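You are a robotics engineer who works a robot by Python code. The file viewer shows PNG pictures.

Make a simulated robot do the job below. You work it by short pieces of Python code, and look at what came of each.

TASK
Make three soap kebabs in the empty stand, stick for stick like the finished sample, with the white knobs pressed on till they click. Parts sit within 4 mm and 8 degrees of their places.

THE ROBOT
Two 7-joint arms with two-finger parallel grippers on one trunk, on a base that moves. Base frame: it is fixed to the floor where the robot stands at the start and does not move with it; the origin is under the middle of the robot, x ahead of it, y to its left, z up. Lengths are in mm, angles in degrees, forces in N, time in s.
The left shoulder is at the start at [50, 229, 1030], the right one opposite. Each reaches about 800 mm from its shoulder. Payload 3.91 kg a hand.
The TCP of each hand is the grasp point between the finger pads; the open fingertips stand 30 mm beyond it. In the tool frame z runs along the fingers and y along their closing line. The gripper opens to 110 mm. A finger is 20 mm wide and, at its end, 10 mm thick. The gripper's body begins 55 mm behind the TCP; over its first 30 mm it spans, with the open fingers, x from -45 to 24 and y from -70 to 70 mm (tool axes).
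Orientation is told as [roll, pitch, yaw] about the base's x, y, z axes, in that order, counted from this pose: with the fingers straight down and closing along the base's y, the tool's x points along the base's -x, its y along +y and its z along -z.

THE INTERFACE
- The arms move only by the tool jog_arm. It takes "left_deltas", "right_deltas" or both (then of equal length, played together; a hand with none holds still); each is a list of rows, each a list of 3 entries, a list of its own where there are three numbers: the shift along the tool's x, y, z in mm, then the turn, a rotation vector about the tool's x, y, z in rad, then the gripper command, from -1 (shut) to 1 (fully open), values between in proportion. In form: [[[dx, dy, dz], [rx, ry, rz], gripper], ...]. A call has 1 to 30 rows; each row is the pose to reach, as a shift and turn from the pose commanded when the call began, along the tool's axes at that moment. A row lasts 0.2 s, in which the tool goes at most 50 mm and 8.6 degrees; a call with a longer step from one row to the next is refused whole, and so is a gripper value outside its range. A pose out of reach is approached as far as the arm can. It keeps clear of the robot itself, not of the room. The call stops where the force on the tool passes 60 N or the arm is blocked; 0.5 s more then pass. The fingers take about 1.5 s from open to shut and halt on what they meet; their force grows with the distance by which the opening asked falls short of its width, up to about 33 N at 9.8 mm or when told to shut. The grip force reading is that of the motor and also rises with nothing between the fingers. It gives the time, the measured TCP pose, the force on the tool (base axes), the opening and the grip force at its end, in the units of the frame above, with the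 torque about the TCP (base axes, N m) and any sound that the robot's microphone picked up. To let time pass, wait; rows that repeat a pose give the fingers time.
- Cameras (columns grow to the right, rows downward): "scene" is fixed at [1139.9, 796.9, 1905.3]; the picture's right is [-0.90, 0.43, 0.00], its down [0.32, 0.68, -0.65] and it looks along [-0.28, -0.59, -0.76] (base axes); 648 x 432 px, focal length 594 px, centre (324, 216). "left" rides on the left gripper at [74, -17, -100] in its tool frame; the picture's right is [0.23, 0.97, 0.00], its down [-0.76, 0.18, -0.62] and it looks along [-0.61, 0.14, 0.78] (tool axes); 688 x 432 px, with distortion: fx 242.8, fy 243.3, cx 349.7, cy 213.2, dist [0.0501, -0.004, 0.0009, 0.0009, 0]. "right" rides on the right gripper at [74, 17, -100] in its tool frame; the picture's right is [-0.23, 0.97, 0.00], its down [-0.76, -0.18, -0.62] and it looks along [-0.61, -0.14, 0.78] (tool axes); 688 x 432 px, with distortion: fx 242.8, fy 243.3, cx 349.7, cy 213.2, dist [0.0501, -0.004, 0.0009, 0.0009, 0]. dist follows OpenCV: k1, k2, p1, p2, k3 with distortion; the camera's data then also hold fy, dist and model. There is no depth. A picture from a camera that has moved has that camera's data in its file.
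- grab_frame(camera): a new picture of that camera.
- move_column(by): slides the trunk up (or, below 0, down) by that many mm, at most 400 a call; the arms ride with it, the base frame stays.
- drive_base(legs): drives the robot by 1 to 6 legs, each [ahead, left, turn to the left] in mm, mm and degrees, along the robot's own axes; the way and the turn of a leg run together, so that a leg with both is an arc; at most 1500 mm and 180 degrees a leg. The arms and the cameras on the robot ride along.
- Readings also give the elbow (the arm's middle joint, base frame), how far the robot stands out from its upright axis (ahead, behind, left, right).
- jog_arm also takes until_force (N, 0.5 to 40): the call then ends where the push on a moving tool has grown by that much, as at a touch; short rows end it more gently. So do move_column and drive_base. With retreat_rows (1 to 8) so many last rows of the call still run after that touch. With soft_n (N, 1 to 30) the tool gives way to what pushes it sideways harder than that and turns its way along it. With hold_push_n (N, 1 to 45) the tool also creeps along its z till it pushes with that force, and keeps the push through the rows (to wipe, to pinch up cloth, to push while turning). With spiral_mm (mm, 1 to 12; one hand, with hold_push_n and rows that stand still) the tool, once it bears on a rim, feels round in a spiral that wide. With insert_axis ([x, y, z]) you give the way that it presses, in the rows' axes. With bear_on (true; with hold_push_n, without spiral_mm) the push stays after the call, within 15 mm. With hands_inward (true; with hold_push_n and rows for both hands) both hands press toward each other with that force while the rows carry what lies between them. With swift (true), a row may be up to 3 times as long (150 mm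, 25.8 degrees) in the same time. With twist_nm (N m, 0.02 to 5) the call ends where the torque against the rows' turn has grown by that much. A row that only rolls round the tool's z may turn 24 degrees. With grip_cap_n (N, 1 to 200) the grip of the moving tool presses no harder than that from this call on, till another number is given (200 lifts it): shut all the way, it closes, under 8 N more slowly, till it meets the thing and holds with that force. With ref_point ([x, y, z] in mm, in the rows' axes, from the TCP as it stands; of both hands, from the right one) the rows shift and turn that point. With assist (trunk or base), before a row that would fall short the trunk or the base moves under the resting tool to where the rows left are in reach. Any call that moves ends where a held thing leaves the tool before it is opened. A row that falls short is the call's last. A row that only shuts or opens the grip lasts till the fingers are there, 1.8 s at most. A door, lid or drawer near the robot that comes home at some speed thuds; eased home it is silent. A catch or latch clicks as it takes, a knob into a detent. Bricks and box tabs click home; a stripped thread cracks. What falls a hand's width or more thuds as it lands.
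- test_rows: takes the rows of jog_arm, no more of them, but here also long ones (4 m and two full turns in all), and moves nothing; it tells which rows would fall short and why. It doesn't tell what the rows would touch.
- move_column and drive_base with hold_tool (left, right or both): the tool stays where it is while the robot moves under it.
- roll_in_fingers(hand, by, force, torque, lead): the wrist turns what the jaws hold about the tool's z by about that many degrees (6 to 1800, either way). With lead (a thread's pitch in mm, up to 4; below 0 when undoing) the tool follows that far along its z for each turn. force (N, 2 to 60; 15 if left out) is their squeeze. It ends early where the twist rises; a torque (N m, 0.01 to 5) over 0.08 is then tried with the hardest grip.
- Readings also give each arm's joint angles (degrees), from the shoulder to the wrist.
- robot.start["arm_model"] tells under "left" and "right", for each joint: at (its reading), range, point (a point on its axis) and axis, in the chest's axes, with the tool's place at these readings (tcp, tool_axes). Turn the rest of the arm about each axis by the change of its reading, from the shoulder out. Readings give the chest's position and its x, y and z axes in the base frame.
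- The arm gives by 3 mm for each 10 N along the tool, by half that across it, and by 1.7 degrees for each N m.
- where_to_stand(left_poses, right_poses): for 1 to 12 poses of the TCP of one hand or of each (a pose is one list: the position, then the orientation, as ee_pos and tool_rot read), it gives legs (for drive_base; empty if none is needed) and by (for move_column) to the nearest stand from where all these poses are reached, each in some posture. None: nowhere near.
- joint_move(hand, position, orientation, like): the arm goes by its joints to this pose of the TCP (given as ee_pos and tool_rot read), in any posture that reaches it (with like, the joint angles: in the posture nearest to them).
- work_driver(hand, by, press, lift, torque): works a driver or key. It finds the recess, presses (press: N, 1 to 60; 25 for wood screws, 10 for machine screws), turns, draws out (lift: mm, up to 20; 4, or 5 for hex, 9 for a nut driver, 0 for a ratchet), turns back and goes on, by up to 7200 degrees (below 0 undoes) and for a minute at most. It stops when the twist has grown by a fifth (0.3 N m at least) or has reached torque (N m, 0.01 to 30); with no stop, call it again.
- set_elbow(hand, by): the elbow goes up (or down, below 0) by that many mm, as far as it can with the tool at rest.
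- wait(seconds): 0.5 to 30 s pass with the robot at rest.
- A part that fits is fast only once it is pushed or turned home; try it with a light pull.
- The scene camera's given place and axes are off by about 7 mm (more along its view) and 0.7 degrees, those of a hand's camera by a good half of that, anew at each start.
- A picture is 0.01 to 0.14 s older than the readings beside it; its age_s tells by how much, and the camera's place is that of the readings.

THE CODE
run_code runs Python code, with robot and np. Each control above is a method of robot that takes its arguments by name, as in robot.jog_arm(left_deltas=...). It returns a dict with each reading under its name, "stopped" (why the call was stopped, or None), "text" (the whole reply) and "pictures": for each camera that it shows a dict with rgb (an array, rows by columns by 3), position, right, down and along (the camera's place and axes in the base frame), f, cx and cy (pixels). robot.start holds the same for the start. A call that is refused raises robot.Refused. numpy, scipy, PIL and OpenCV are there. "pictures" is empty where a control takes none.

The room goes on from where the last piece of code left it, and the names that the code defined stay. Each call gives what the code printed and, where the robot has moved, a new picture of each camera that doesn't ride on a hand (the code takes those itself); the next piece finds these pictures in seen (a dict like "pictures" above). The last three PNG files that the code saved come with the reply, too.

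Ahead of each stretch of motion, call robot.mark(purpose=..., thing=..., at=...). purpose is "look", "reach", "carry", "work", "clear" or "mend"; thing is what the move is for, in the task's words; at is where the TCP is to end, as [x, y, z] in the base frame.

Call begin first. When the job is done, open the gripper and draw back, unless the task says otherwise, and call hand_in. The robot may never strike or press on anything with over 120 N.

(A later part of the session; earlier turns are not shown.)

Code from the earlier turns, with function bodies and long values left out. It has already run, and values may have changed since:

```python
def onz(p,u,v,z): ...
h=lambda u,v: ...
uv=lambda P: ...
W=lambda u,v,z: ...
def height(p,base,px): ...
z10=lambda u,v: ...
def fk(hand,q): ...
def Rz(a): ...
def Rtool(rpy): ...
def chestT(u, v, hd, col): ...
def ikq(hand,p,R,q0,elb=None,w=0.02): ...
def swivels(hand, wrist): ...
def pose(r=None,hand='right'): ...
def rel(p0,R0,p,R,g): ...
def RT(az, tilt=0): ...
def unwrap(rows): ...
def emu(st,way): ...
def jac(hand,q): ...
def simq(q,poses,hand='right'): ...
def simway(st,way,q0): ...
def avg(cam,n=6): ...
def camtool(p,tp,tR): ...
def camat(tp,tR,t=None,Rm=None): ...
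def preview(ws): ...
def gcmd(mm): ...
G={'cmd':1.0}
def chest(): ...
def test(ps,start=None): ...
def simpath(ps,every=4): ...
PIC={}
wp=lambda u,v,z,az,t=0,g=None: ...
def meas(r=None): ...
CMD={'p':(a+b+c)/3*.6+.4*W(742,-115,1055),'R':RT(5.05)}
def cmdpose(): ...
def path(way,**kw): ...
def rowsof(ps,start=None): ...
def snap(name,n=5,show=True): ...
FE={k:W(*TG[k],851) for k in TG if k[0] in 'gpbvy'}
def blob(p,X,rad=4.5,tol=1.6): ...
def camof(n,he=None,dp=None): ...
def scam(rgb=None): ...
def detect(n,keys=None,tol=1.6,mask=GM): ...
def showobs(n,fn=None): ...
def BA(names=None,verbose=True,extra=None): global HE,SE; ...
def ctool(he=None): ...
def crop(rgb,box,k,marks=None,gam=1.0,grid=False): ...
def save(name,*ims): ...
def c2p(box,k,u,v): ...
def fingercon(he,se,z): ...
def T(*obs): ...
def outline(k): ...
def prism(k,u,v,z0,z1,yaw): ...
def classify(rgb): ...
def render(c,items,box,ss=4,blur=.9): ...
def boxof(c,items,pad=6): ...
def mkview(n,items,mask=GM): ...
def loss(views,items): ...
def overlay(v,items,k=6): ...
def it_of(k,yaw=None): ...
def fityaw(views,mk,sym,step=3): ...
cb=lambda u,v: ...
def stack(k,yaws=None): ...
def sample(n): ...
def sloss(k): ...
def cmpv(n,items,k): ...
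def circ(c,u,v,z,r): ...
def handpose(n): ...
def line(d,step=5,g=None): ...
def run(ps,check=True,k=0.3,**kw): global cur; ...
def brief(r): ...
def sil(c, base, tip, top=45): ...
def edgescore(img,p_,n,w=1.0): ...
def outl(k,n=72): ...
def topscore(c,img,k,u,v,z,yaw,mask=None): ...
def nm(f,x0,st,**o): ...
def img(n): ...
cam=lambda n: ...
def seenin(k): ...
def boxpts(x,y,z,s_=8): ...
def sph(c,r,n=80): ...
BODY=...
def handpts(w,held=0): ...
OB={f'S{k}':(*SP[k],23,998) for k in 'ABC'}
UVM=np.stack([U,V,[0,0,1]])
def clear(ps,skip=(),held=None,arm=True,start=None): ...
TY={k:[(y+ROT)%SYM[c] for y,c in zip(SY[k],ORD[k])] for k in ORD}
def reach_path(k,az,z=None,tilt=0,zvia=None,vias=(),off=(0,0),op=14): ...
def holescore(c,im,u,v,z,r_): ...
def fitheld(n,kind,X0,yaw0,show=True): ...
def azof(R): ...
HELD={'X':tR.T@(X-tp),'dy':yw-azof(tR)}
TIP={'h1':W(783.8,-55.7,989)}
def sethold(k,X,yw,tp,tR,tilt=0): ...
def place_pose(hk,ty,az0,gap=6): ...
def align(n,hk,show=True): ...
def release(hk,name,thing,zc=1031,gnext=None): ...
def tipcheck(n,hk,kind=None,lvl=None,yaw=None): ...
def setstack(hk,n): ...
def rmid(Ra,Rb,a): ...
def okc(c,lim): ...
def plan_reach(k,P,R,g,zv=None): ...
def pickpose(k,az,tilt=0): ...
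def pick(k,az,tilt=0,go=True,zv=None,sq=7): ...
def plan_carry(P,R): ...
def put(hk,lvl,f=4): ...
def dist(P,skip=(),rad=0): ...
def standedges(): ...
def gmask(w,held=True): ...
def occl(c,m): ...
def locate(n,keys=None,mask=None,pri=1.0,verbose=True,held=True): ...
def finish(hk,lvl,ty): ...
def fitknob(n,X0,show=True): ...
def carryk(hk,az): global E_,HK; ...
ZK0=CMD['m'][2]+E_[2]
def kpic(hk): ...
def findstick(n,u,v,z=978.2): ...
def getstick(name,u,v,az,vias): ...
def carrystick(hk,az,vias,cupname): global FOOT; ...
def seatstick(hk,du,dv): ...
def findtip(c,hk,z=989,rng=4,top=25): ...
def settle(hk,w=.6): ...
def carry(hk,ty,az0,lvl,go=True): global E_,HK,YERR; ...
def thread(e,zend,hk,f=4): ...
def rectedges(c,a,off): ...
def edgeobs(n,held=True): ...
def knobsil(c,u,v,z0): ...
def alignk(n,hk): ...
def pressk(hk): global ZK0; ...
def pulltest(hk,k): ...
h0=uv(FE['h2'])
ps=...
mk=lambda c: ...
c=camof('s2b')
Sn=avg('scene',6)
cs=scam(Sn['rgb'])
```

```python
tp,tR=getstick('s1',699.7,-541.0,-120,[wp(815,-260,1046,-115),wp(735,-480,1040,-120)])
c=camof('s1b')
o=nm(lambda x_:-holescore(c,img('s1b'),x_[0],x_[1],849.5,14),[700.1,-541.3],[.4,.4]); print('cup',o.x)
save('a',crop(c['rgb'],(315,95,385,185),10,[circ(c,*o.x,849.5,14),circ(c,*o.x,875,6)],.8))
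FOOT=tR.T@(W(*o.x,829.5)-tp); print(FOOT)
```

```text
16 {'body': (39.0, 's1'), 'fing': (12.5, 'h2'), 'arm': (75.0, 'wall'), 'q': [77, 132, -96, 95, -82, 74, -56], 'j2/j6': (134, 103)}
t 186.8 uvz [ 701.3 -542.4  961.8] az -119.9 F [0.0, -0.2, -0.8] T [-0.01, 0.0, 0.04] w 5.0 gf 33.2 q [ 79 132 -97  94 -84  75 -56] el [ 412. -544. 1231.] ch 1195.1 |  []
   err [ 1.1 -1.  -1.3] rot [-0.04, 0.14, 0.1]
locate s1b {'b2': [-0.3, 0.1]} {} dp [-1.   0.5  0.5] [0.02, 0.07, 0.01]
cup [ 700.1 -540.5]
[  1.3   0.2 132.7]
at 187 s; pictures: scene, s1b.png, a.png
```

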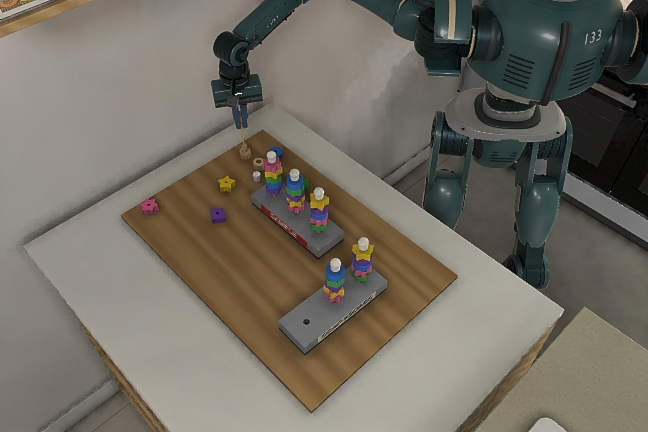

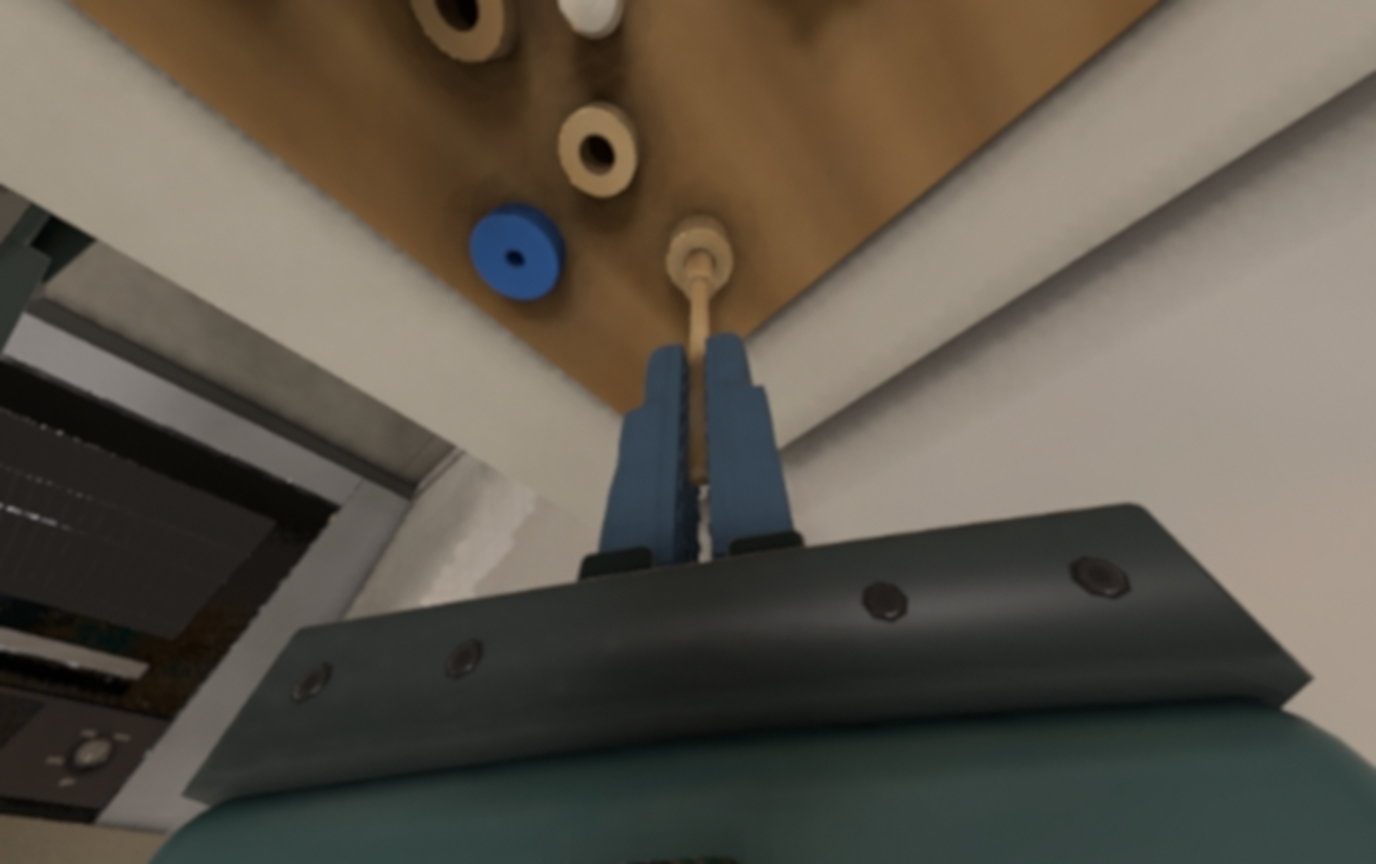

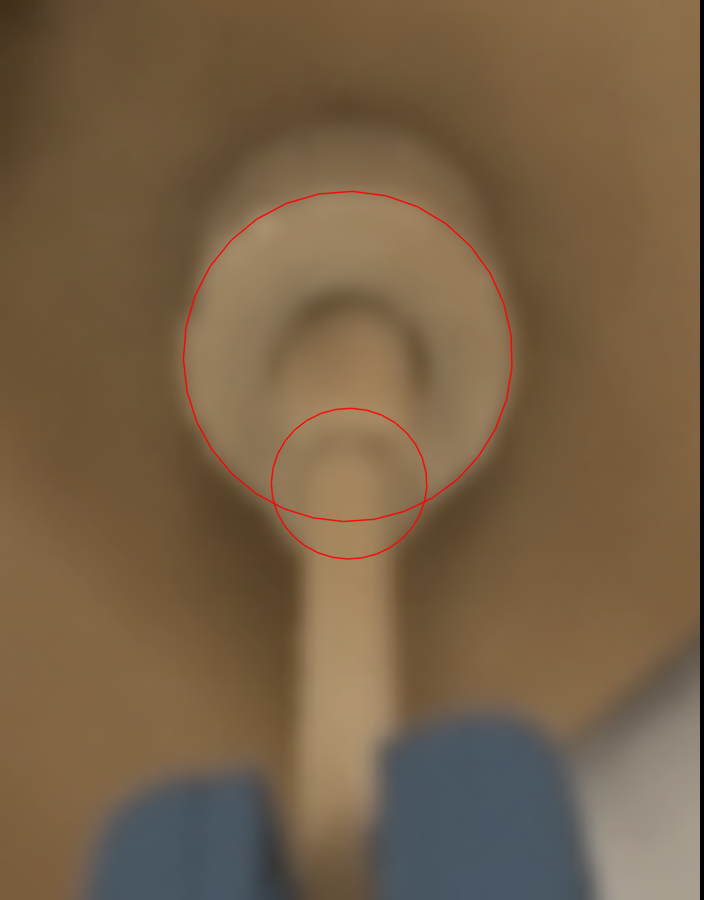

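```python
FOOT=np.array([1.0,-.2,132.7])
eS=carrystick('h3',-120,[(CMD['p']+[0,0,72],CMD['R'],None),wp(815,-455,1038,-120),wp(895,-260,1038,-120)],'c1')
```

```text
18 {'body': (73.9, 'wall'), 'fing': (33.1, 'h2'), 'held': (32.6, 'c2'), 'arm': (74.7, 'wall'), 'q': [83, 47, -65, 47, -107, 101, -20], 'j2/j6': (134, 102)}
[[0.0, 0.0, 11.5], [0.0, 0.0, 33.3], [0.0, 0.0, 65.6], [29.9, 18.3, 74.3], [64.4, 41.6, 75.0]]
t 190.8 uvz [ 931.8  -60.1 1035.9] az -120.0 F [0.6, 0.3, 0.2] T [-0.01, 0.03, 0.01] w 5.0 gf 33.1 q [  83   46  -64   47 -108  101  -20] el [ 695. -236. 1175.] ch 1194.9 |  []
   err [-1.5  1.4 -0.3] rot [-0.17, 0.1, -0.0]
locate h3a {'h3': [0.0, 0.1]} {0: (3, 0.07), 1: (11, 0.1)} dp [-0.1 -0.2  0. ] [-0.02, -0.0, -0.0]
foot [931.4 -59.8 903.2] hole [933.3 -60.5 866.6]
at 191 s; pictures: scene, a.png
```

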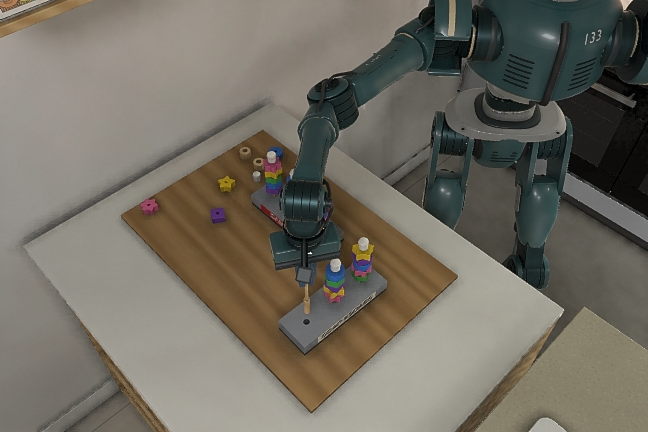

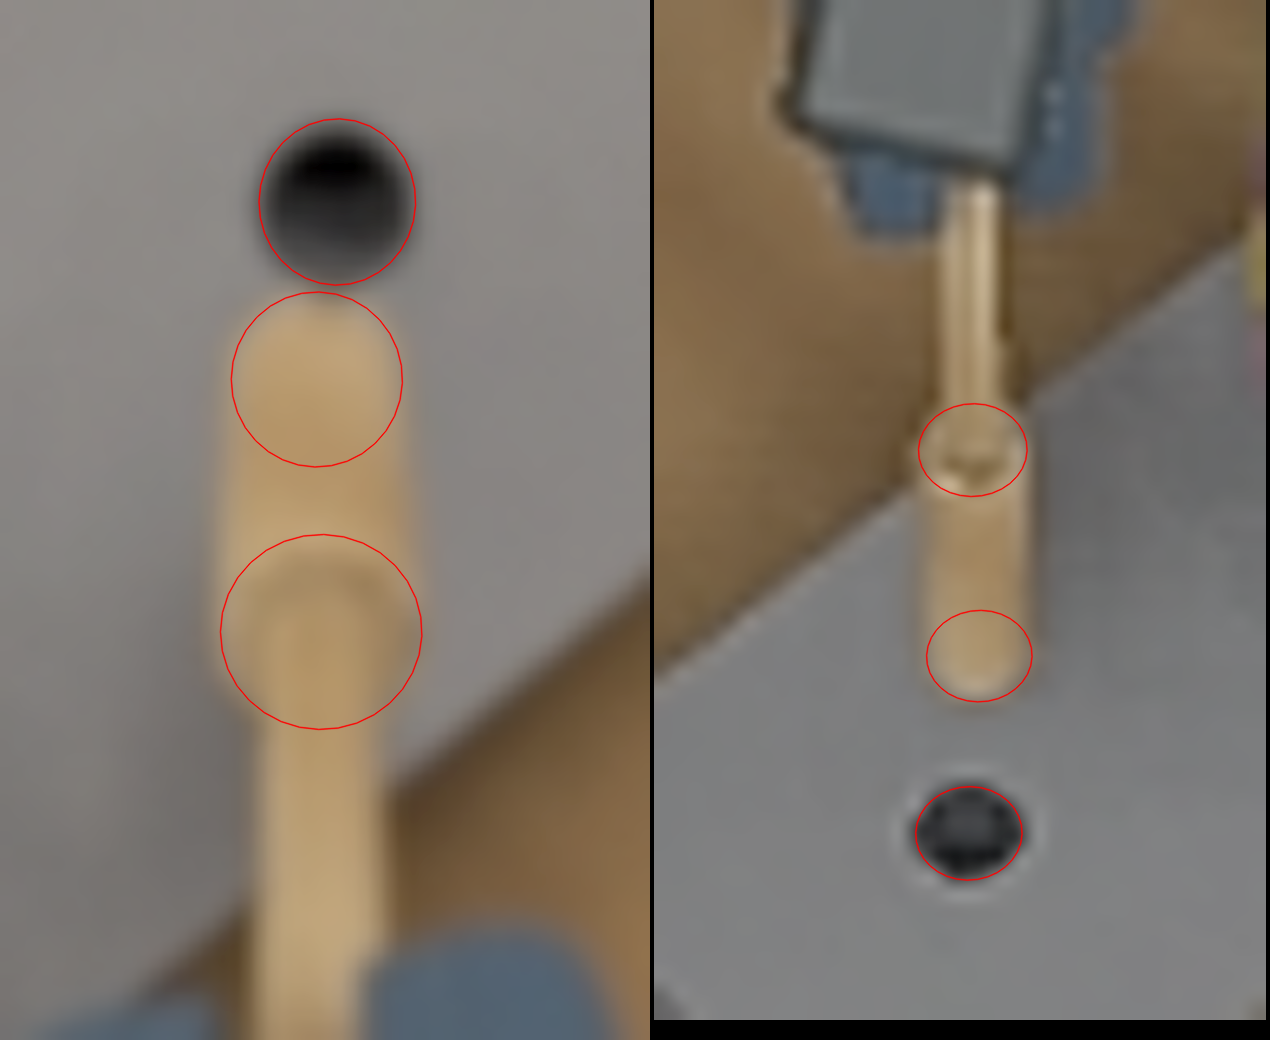

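```python
seatstick('h3',1.9,-0.8)
```

```text
t 192.0 uvz [ 934.7  -61.8 1005.8] az -120.0 F [-0.5, 0.1, -0.5] T [0.0, -0.06, 0.04] w 5.0 gf 33.1 q [  80   46  -64   46 -108   98  -20] el [ 695. -236. 1162.] ch 1194.9 |  []
   err [0.3 0.7 0.4] rot [-0.03, 0.02, -0.0]
t 194.2 uvz [933.4 -61.7 972.2] az -120.0 F [-0.9, -0.4, 3.8] T [-0.03, 0.16, 0.02] w 5.0 gf 33.5 q [  76   46  -64   45 -108   94  -21] el [ 692. -237. 1148.] ch 1194.4 |  []
   err [-0.9  0.2  2.6] rot [0.07, 0.19, -0.0]
foot z 839.0263799843956
t 196.9 uvz [ 933.9  -62.2 1037.2] az -120.0 F [0.1, 0.9, -0.1] T [-0.01, 0.01, -0.01] w 48.1 gf 0.0 q [  83   46  -64   46 -108  101  -21] el [ 695. -234. 1174.] ch 1195.0 |  []
   err [-0.4 -0.   0.4] rot [0.08, -0.0, -0.0]
locate h3c {} {0: (3, 0.96), 1: (17, -0.02), 5: (14, 0.49), 6: (3, 0.68)} dp [-0.4 -0.5  0.4] [-0.09, 0.02, -0.04]
tip [932.8 -60.3 989. ] was [933.3 -60.5 989. ]
at 197 s; pictures: scene, a.png
```

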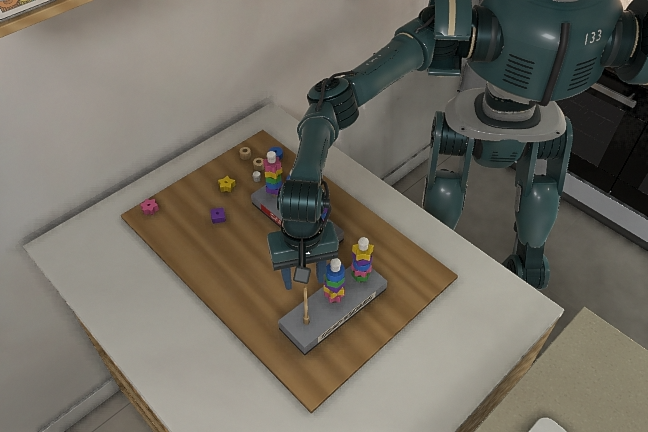

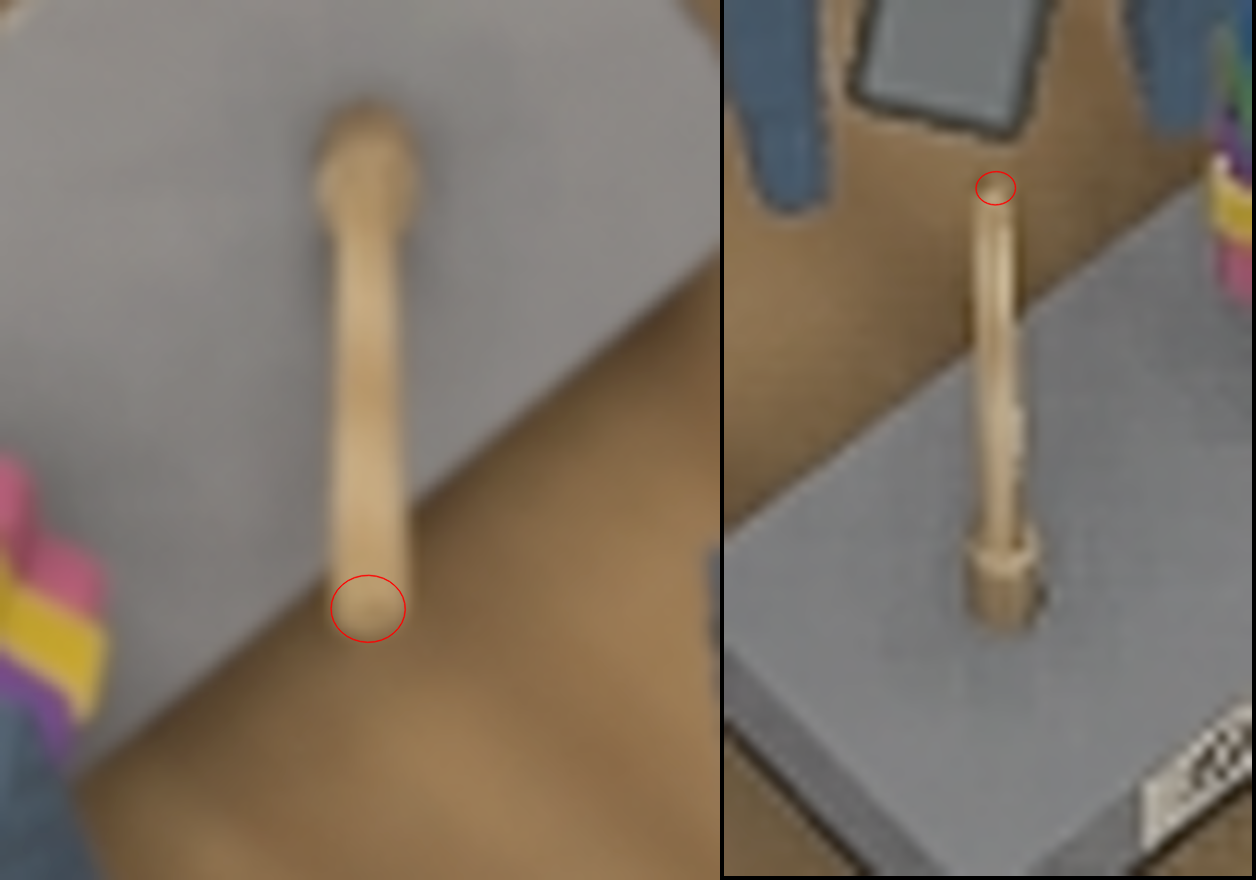

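```python
settle('h3',.5)
pick('v2',-121); HELD['dy']=round(HELD['dy']/90)*90
def lowcheck(hk,ty,az,lvl):
    P,R,az=place_pose(hk,ty,az,7); z=max(937,P[2]-7-(989-(886+18*lvl))); Q=np.r_[P[:2],z]
    print('az %.1f'%az,'body',dist((BODY@R.T+Q)@UVM.T,(hk,hk+'s')),'fingers',dist((handpts(52)@R.T+Q)@UVM.T,(hk,hk+'s')))
lowcheck('h3',TY['A'][0],-153,0); carry('h3',TY['A'][0],-153,0,go=False)
```

```text
tip used [933.  -60.4 989. ]
13 {'body': (50.1, 'SA'), 'fing': (20.0, 'h3'), 'arm': (58.3, 'SA'), 'q': [48, 89, -78, 60, -74, 64, -50], 'j2/j6': (95, 101)}
t 200.7 uvz [ 880.1 -421.4  861.1] az -120.9 F [0.5, 0.1, 0.1] T [-0.06, 0.02, 0.03] w 30.2 gf 20.4 q [ 46  89 -76  60 -74  64 -50] el [ 609. -446. 1180.] ch 1195.0 |  ['right_mean force: [-0.14, -0.17, 0.46]']
   err [ 1.4  1.2 -1.5] rot [-0.15, -0.26, 0.1]
locate v2b {} {5: (2, 0.19), 7: (2, -0.27)} dp [-0.3 -0.   0.5] [0.01, 0.04, 0.01]
hole [878.96, -422.76, 3.63] outline [878.99, -422.98, 58.58] expected [ 878.7 -422.9  848.3] 59.0
held [-1.4 -0.2 14. ] up [0.0, 0.005, -1.0] dy 179.5
az -153.5 body (14.7, 'h2') fingers (31.7, 'h2s')
13 az -153.5 {'body': (50.2, 'SA'), 'fing': (7.8, 'h3'), 'held': (5.8, 'h3'), 'arm': (67.0, 'SA'), 'q': [80, 45, -58, 45, -113, 102, 12], 'j2/j6': (94, 103)}
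every row is in reach
at 201 s; pictures: scene, a.png
```

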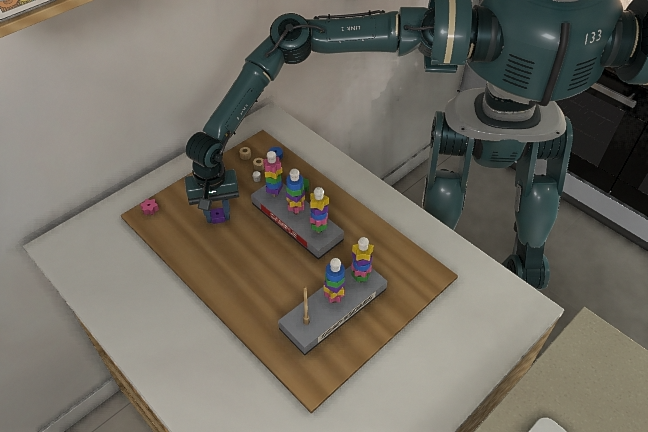

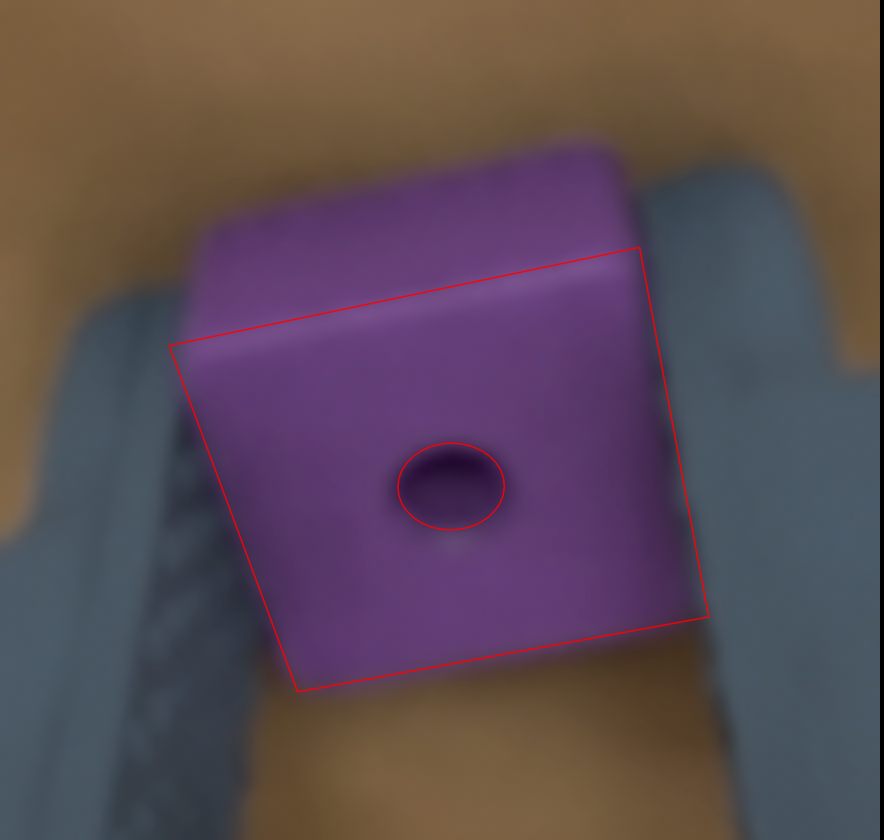

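```python
carry('h3',TY['A'][0],-153,0); YERR=0
if finish('h3',0,TY['A'][0]):
    for az in(-100,-125,-150): 
        try: pick('b2',az,go=False)
        except Exception as e: print(az,e)
```

```text
13 az -153.5 {'body': (50.2, 'SA'), 'fing': (7.8, 'h3'), 'held': (5.8, 'h3'), 'arm': (67.0, 'SA'), 'q': [80, 45, -58, 45, -113, 102, 12], 'j2/j6': (94, 103)}
t 203.7 uvz [ 934.4  -60.3 1027.9] az -153.3 F [0.2, -0.1, -1.1] T [0.01, -0.03, 0.0] w 30.2 gf 20.4 q [  81   46  -62   46 -110  101   13] el [ 694. -234. 1170.] ch 1192.8 |  []
   err [-0.4  0.3 -0.7] rot [0.13, -0.27, 0.19]
locate v2c {} {1: (14, 0.1), 3: (24, 0.07), 5: (10, 0.59)} dp [-0.5 -0.3  0.3] [-0.08, 0.04, -0.05]
hole [932.15, -60.14, 3.44] outline [931.06, -60.77, 26.53] expected [ 932.1  -60.3 1013.6] 26.6
tilt of soap [-0.08, -0.31] yaw 26.5 tip - hole [1.3, -0.1, -6.63]
t 208.0 uvz [936.3 -58.3 939.1] az -153.3 F [0.1, -0.1, -0.2] T [0.03, -0.07, -0.01] w 30.2 gf 20.3 q [  72   44  -62   43 -109   90   12] el [ 687. -231. 1132.] ch 1192.8 |  []
   err [0.7 1.7 0.3] rot [0.18, -0.14, 0.14]
t 209.8 uvz [ 936.7  -59.9 1030.4] az -153.3 F [0.4, 0.7, 0.2] T [0.01, 0.0, 0.0] w 45.5 gf 0.1 q [  82   45  -62   45 -110  101   12] el [ 696. -232. 1170.] ch 1192.8 |  []
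   err [ 0.5  0.3 -0.5] rot [0.18, -0.14, 0.14]
locate v2e {} {1: (30, 0.11), 3: (23, 0.16), 5: (2, 0.99), 6: (1, 0.43), 7: (4, -0.06)} dp [-0.2 -0.5 -0.1] [-0.05, 0.0, -0.03]
tip [933.1 -59.6 989. ] was [933.  -60.4 989. ]
placed [934.0, -60.2, 28.0] wanted [933.3 -60.5] 26.5
18 {'body': (43.3, 'SA'), 'fing': (5.4, 'c2'), 'arm': (75.1, 'wall'), 'q': [77, 132, -115, 109, -93, 55, -62], 'j2/j6': (139, 104)}
every row is in reach
18 {'body': (34.0, 'SA'), 'fing': (9.4, 'c2'), 'arm': (75.6, 'wall'), 'q': [76, 132, -115, 109, -92, 54, -37], 'j2/j6': (139, 104)}
every row is in reach
18 {'body': (53.4, 'SA'), 'fing': (14.0, 'SA'), 'arm': (76.1, 'wall'), 'q': [75, 132, -115, 109, -92, 53, -12], 'j2/j6': (139, 104)}
every row is in reach
at 210 s; pictures: scene, a.png
```

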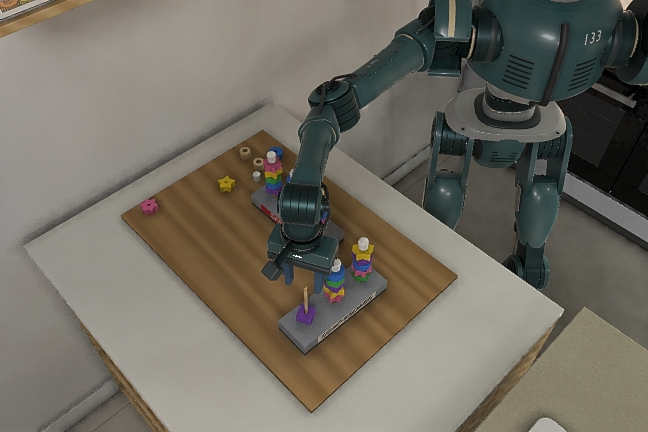

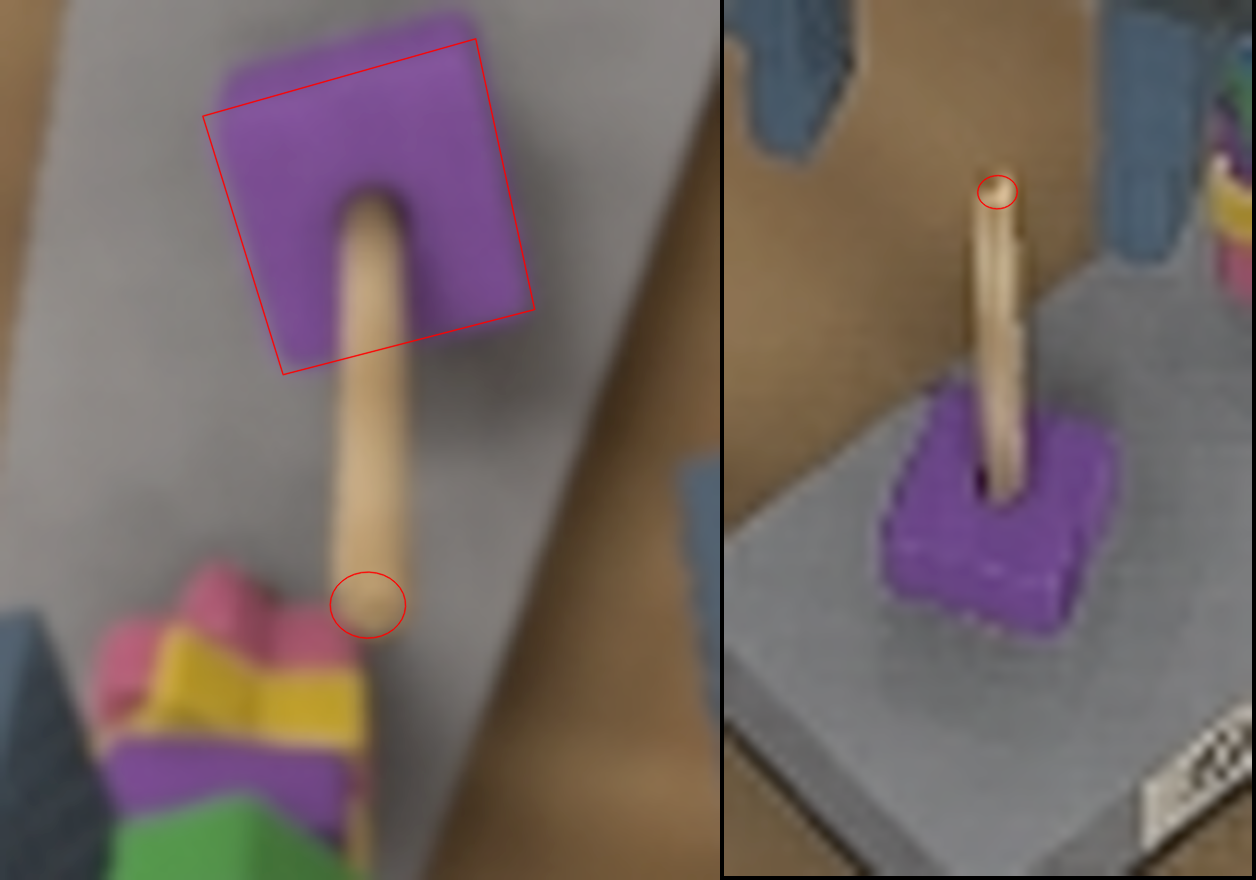

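```python
settle('h3',.5)
import inspect
def plan_reach(k,P,R,g,zv=None):
    p0,R0_=cmdpose(); D=np.linalg.norm((P-p0)[:2])
    for zv_ in ([zv] if zv else [P[2]+55,P[2]+90,P[2]+130,1030]):
        for f,z in((.5,1000),(.45,1022),(.6,1040),(.8,1054)):
            way=[(np.r_[(p0+(P-p0)*f)[:2],max(z,zv_+8)],rmid(R0_,R,min(1,f*1.05)),g)]
            if z>1030: way=[(np.r_[(p0+(P-p0)*min(.3,120/D))[:2],z],rmid(R0_,R,min(.3,120/D)),g)]+way
            way+=[(np.r_[P[:2],zv_],R,g),(P,R,g)]
            ps=path(way); c=clear(ps,(k,),arm=False); ce=clear(ps[-1:],(k,),arm=False,start=(P,R))
            cS=clear(ps,[x_ for x_ in OB if x_[0]!='S']+['sstand'],arm=False)
            if okc(c,{'body':min(18,ce['body'][0]-2),'fing':min(9,ce['fing'][0]-2)}) and (cS['fing'][0]>20 or cS['fing'][1]=='stand'): return ps
    raise RuntimeError(str(c))
def plan_carry(P,R):
    p0,R0_=cmdpose(); D=np.linalg.norm((P-p0)[:2]); dz=P[2]-1028
    for zl in(45,90,130,170):
        for f,z in((.55,1018),(.5,1032),(.4,1044),(.2,1056)):
            z=max(z+dz,p0[2]+zl+4)
            way=[(p0+[0,0,zl],R0_,None),(np.r_[(p0+(P-p0)*f)[:2],z],rmid(R0_,R,f),None)]
            if z>P[2]+6: f2=max(f+.2,1-70/D); way+=[(np.r_[(p0+(P-p0)*f2)[:2],z],rmid(R0_,R,f2),None)]
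            ps=path(way+[(P,R,None)]); c=clear(ps,held=HELD['pts'],arm=False,skip=(HK,)); c0=clear([(p0,R0_,G['cmd'])],held=HELD['pts'],arm=False,skip=(HK,)); c2=clear(ps,held=HELD['pts'],arm=False)
            cS=clear(ps,[x_ for x_ in OB if x_[0]!='S']+['sstand'],held=HELD['pts'],arm=False)
            if okc(c,{'body':min(18,c0['body'][0]-2),'fing':min(10,c0['fing'][0]-2),'held':min(12,c0['held'][0]-2)}) and okc(c2,{'fing':6,'held':4.5}) and (cS['held'][0]>19 or cS['held'][1]=='stand'): return ps
    raise RuntimeError(str((c,c2)))
pick('b2',-150)
```

```text
tip used [933.2 -60.  989. ]
18 {'body': (53.4, 'SA'), 'fing': (18.7, 'h3'), 'arm': (74.7, 'wall'), 'q': [78, 133, -115, 109, -93, 55, -12], 'j2/j6': (139, 105)}
t 214.4 uvz [ 642.5 -486.4  866.2] az -150.3 F [0.6, -0.2, -0.9] T [-0.03, -0.03, 0.01] w 35.0 gf 19.2 q [  80  133 -115  109  -94   56  -12] el [ 399. -543. 1223.] ch 1192.9 |  ['right_mean force: [0.48, -0.01, -0.2]']
   err [-1.   0.2  1.4] rot [0.01, -0.22, -0.3]
locate b2b {'g3': [0.0, -0.0]} {} dp [ 0.4  0.  -0.1] [-0.01, -0.0, -0.02]
hole [643.79, -484.98, 3.43] outline [643.59, -485.13, 2.29] expected [ 643.9 -485.8  848.3] 0
held [ 0.5 -0.3 16.3] up [0.003, 0.002, -1.0] dy 152.6
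at 214 s; pictures: scene, a.png
```

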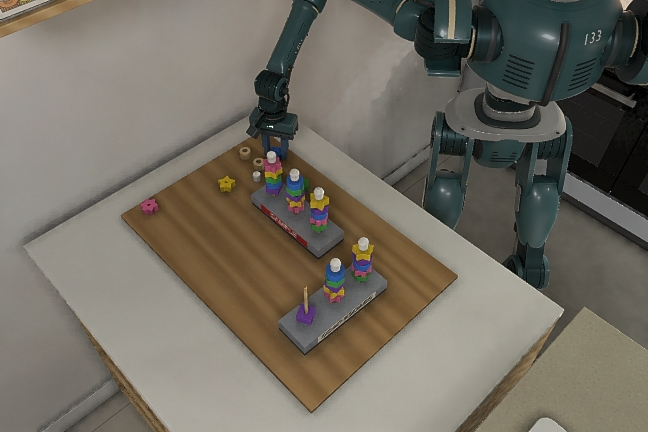

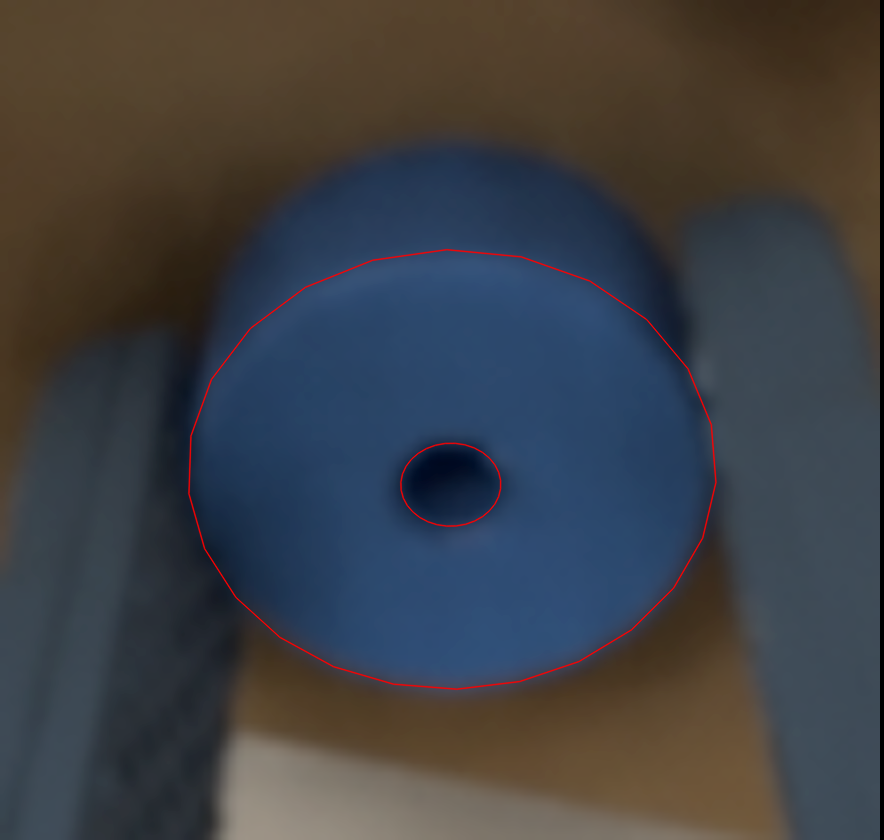

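```python
for az,t in((-11.1,0),(-11.1,-10),(-71.1,0),(-131.1,0),(-131.1,20),(-191.1,25)):
    P,R=pickpose('g3',az,t); g=gcmd(49); G0=G['cmd']; G['cmd']=g
    print(az,t,clear([(P,R,g)],('g3',),arm=False,start=(P+[0,0,100],R))); G['cmd']=G0
for az in(-150,-120,-100,-90,-80): lowcheck('h3',0,az,1)
for az in(-160,-100,-40): 
    R=RT(az); Q=np.r_[TIP['h3'][:2],955]; print(az,dist((BODY@R.T+Q)@UVM.T,('h3','h3s')),dist((handpts(49)@R.T+Q)@UVM.T,('h3','h3s')))
```

```text
-11.1 0 {'body': (14.8, 'SA'), 'fing': (27.0, 'sstand')}
-11.1 -10 {'body': (29.3, 'SA'), 'fing': (26.2, 'sstand')}
-71.1 0 {'body': (2.7, 'SA'), 'fing': (3.1, 'sstand')}
-131.1 0 {'body': (-21.9, 'SB'), 'fing': (7.5, 'sstand')}
-131.1 20 {'body': (3.1, 'SA'), 'fing': (10.8, 'sstand')}
-191.1 25 {'body': (20.9, 'SA'), 'fing': (26.2, 'sstand')}
az -150.0 body (14.1, 'h2') fingers (28.2, 'h2s')
az -120.0 body (5.9, 'h2') fingers (11.8, 'h2s')
az -100.0 body (9.9, 'h2') fingers (10.4, 'h2s')
az -90.0 body (10.6, 'h2') fingers (11.1, 'h2s')
az -80.0 body (9.1, 'h2') fingers (10.1, 'h2s')
-160 (21.1, 'h2') (37.5, 'h2s')
-100 (13.1, 'h2') (11.6, 'h2s')
-40 (25.9, 'h2') (27.1, 'h2s')
at 214 s; pictures: none, as the robot has not moved
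```

```python
carry('h3',0,-92,1)
finish('h3',1,0)
```

```text
18 az -92.0 {'body': (53.6, 'SA'), 'fing': (18.7, 'h3'), 'held': (11.9, 'h3'), 'arm': (74.2, 'wall'), 'q': [80, 45, -58, 46, -113, 103, -49], 'j2/j6': (139, 108)}
t 218.5 uvz [ 933.   -59.8 1031.9] az -92.0 F [0.0, -0.3, 0.0] T [-0.03, 0.04, 0.01] w 35.0 gf 18.6 q [  82   46  -62   46 -110  101  -48] el [ 694. -234. 1169.] ch 1192.9 |  []
   err [-0.   0.9  0.7] rot [-0.21, -0.19, 0.0]
locate b2c {} {0: (5, -0.34), 1: (11, 0.04), 2: (15, -0.01), 6: (1, -0.43), 7: (7, -0.09)} dp [-0.4  0.1  0.3] [-0.01, 0.06, -0.01]
hole [932.98, -58.87, 3.47] outline [933.17, -58.78, 59.95] expected [ 932.8  -59.1 1015.1] 60.6
tilt of soap [-0.02, 0.39] yaw 60.0 tip - hole [0.13, -1.08, -8.05]
t 223.1 uvz [934.  -60.9 938.6] az -92.0 F [0.6, -0.5, 0.2] T [-0.02, -0.03, -0.04] w 35.0 gf 19.0 q [  72   45  -63   45 -109   91  -49] el [ 687. -236. 1131.] ch 1192.9 |  []
   err [-0.1 -0.1  0.1] rot [-0.04, -0.04, -0.0]
t 225.0 uvz [ 932.1  -62.3 1030.9] az -92.0 F [0.6, -0.7, -0.8] T [0.04, 0.01, -0.02] w 50.2 gf 0.1 q [  82   46  -63   47 -109  101  -48] el [ 695. -237. 1173.] ch 1192.9 |  []
   err [-1.  -0.4 -0.6] rot [-0.04, -0.04, -0.0]
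locate b2e {} {0: (5, -0.21), 1: (10, -0.07), 2: (15, -0.06), 6: (1, -0.55), 7: (7, -0.03)} dp [ 0.  -0.2  0.3] [-0.02, 0.01, -0.01]
tip [933.7 -57.6 989. ] was [933.2 -60.  989. ]
placed [933.1, -60.3, 7.3] wanted [933.3 -60.5] 0
at 225 s; pictures: scene, a.png
```

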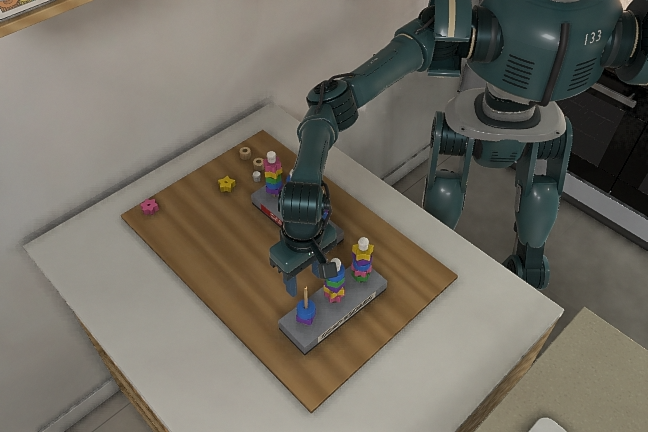

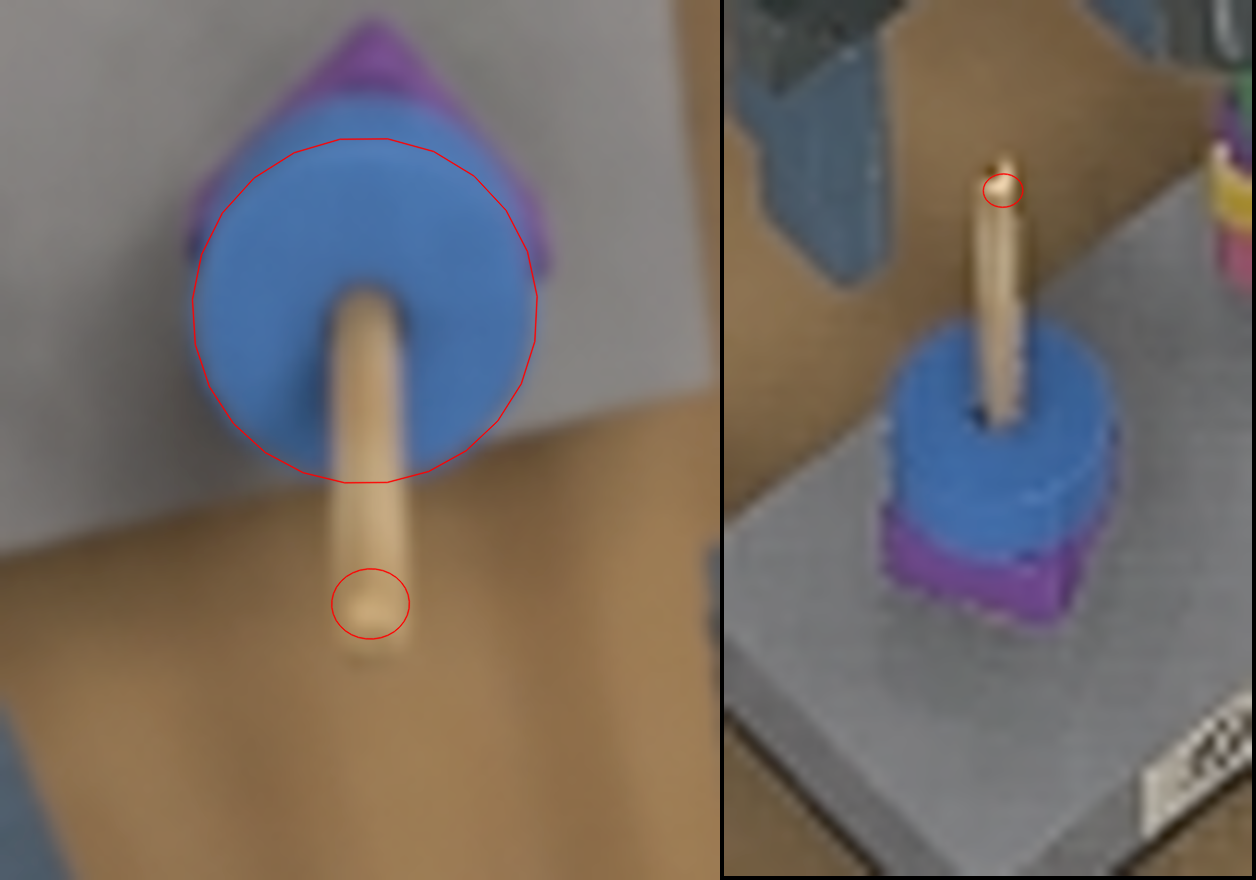

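```python
TIP['h3']=W(933.4,-60.0,989)
P,R=pickpose('g3',-11.1); ps=plan_reach('g3',P,R,gcmd(48.6)); print(np.array([np.r_[uv(a[0]),azof(a[1])] for a in ps]).round(0)); print(clear(ps,('g3',)),test(ps))
```

```text
[[ 925.  -71. 1034.  -90.]
 [ 909.  -90. 1041.  -85.]
 [ 884. -118. 1049.  -77.]
 [ 859. -146. 1054.  -69.]
 [ 835. -173. 1054.  -61.]
 [ 812. -199. 1054.  -54.]
 [ 790. -224. 1054.  -46.]
 [ 767. -250. 1054.  -38.]
 [ 744. -276. 1054.  -30.]
 [ 719. -305. 1054.  -23.]
 [ 691. -336. 1046.  -18.]
 [ 671. -358. 1028.  -11.]
 [ 671. -358.  987.  -11.]
 [ 671. -358.  945.  -11.]
 [ 671. -358.  904.  -11.]
 [ 671. -358.  877.  -11.]
 [ 671. -358.  863.  -11.]]
{'body': (14.8, 'SA'), 'fing': (18.3, 'h2'), 'arm': (32.9, 'SA'), 'q': [67, 116, -106, 119, -100, 53, -122], 'j2/j6': (129, 105)} every row is in reach
at 225 s; pictures: scene
```

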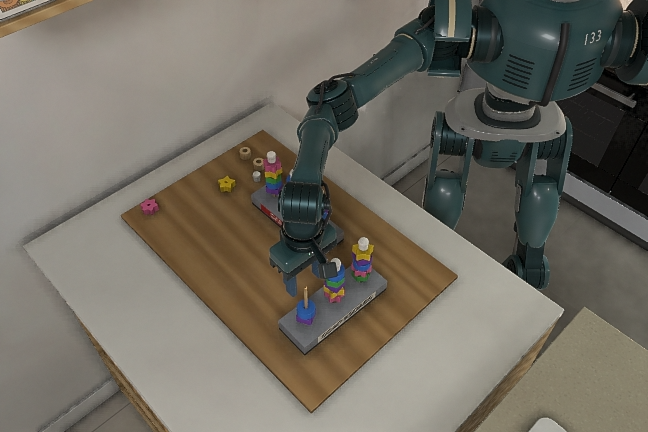

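```python
pick('g3',-11.1); HELD['dy']=round(HELD['dy']/60)*60
lowcheck('h3',TY['A'][2],-101,2); carry('h3',TY['A'][2],-101,2,go=False)
```

```text
17 {'body': (14.8, 'SA'), 'fing': (18.3, 'h2'), 'arm': (32.9, 'SA'), 'q': [67, 116, -106, 119, -100, 53, -122], 'j2/j6': (129, 105)}
t 229.6 uvz [ 671.7 -358.4  864.8] az -10.9 F [0.5, -0.4, 0.7] T [-0.01, 0.02, 0.01] w 34.0 gf 21.8 q [  67  116 -106  119 -100   53 -122] el [ 498. -519. 1237.] ch 1194.8 |  ['right_mean force: [0.32, -0.16, -0.02]']
   err [ 0.7 -0.8  0.9] rot [-0.18, 0.14, 0.2]
locate g3b {} {5: (5, 0.23), 7: (12, -0.0)} dp [-0.2 -0.  -0.5] [-0.04, 0.01, 0.02]
hole [670.93, -358.81, 3.47] outline [671.37, -359.49, 49.5] expected [ 671.4 -358.1  848.3] 48.9
held [ 0.7 -0.2 15.4] up [0.002, -0.004, -1.0] dy 60.4
az -100.8 body (13.6, 'h2') fingers (10.4, 'h2s')
17 az -100.8 {'body': (14.5, 'SA'), 'fing': (15.7, 'SB'), 'held': (13.8, 'h3'), 'arm': (42.1, 'SA'), 'q': [80, 45, -59, 46, -112, 102, -40], 'j2/j6': (126, 107)}
every row is in reach
at 230 s; pictures: scene, a.png
```

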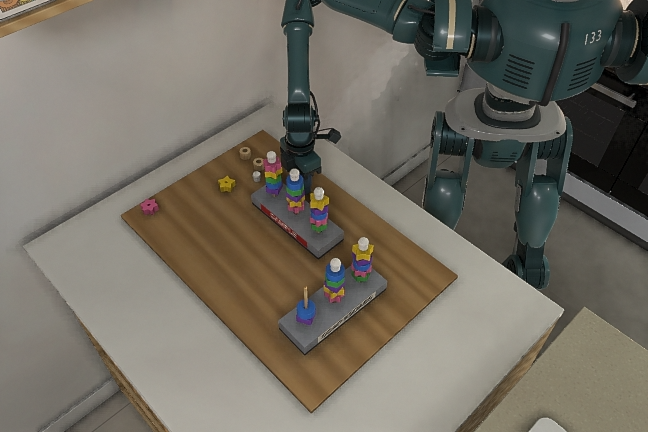

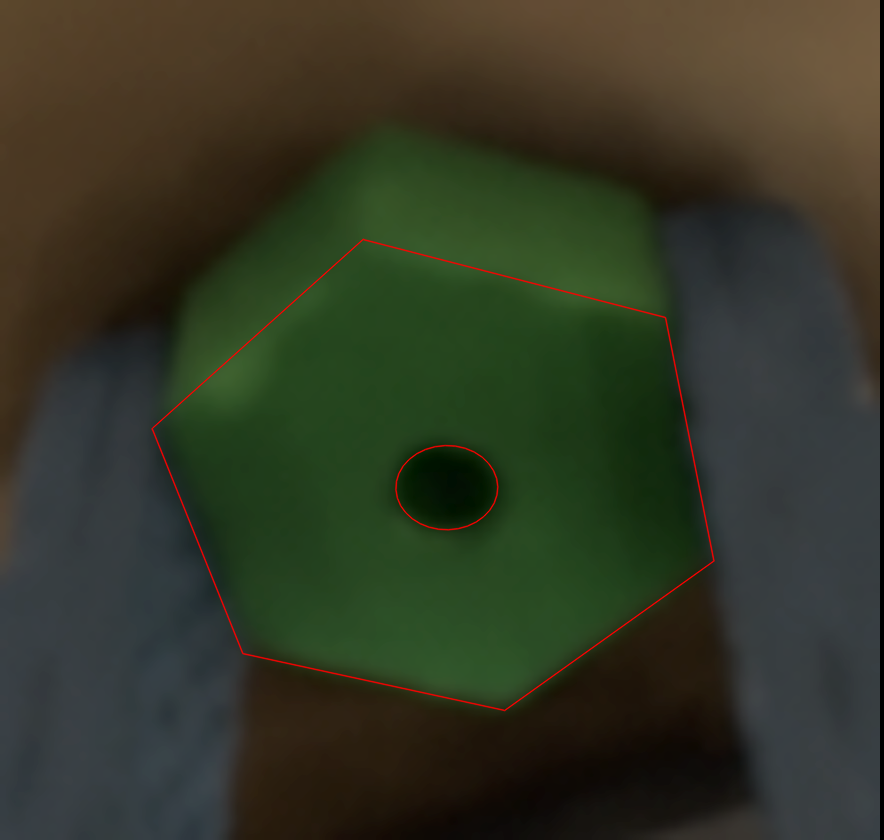

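```python
carry('h3',TY['A'][2],-101,2); YERR=0
finish('h3',2,TY['A'][2])
```

```text
17 az -100.8 {'body': (14.5, 'SA'), 'fing': (15.7, 'SB'), 'held': (13.8, 'h3'), 'arm': (42.1, 'SA'), 'q': [80, 45, -59, 46, -112, 102, -40], 'j2/j6': (126, 107)}
t 233.5 uvz [ 934.5  -58.8 1030.2] az -100.6 F [-0.6, 1.0, -0.5] T [0.01, 0.0, 0.01] w 34.0 gf 21.7 q [  82   45  -62   45 -110  101  -40] el [ 693. -233. 1168.] ch 1194.5 |  []
   err [0.6 1.5 1.1] rot [-0.14, 0.33, 0.16]
locate g3c {} {0: (4, 0.01), 1: (6, -0.14), 2: (15, 0.01), 7: (6, 0.17)} dp [ 0.  -0.3 -0. ] [-0.01, -0.02, -0.0]
hole [934.18, -58.61, 3.53] outline [934.21, -58.55, -40.91] expected [ 934.   -58.8 1015.1] -40.6
tilt of soap [0.11, 0.32] yaw 19.1 tip - hole [-0.76, -1.32, -8.13]
t 237.3 uvz [931.9 -62.8 955.3] az -100.6 F [-0.3, 0.6, -0.4] T [0.0, 0.03, -0.05] w 34.0 gf 21.7 q [  73   46  -62   45 -109   93  -40] el [ 689. -238. 1138.] ch 1194.5 |  []
   err [-0.4 -0.7 -0.7] rot [-0.08, 0.33, 0.11]
t 239.0 uvz [ 932.5  -61.4 1029. ] az -101.0 F [0.3, 0.8, -0.6] T [-0.01, -0.02, -0.01] w 48.9 gf 0.1 q [  81   46  -62   47 -109  101  -39] el [ 694. -238. 1167.] ch 1194.5 |  []
   err [-0.7 -0.  -0.9] rot [0.16, -0.02, -0.29]
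locate g3e {} {0: (4, -0.06), 1: (8, -0.03), 2: (15, -0.07), 5: (8, 0.8)} dp [-0.3 -0.2  0.4] [-0.05, 0.02, -0.04]
tip [934.2 -57.4 989. ] was [933.4 -60.  989. ]
placed [933.0, -60.4, 18.3] wanted [933.3 -60.5] 19.2
at 239 s; pictures: scene, a.png
```

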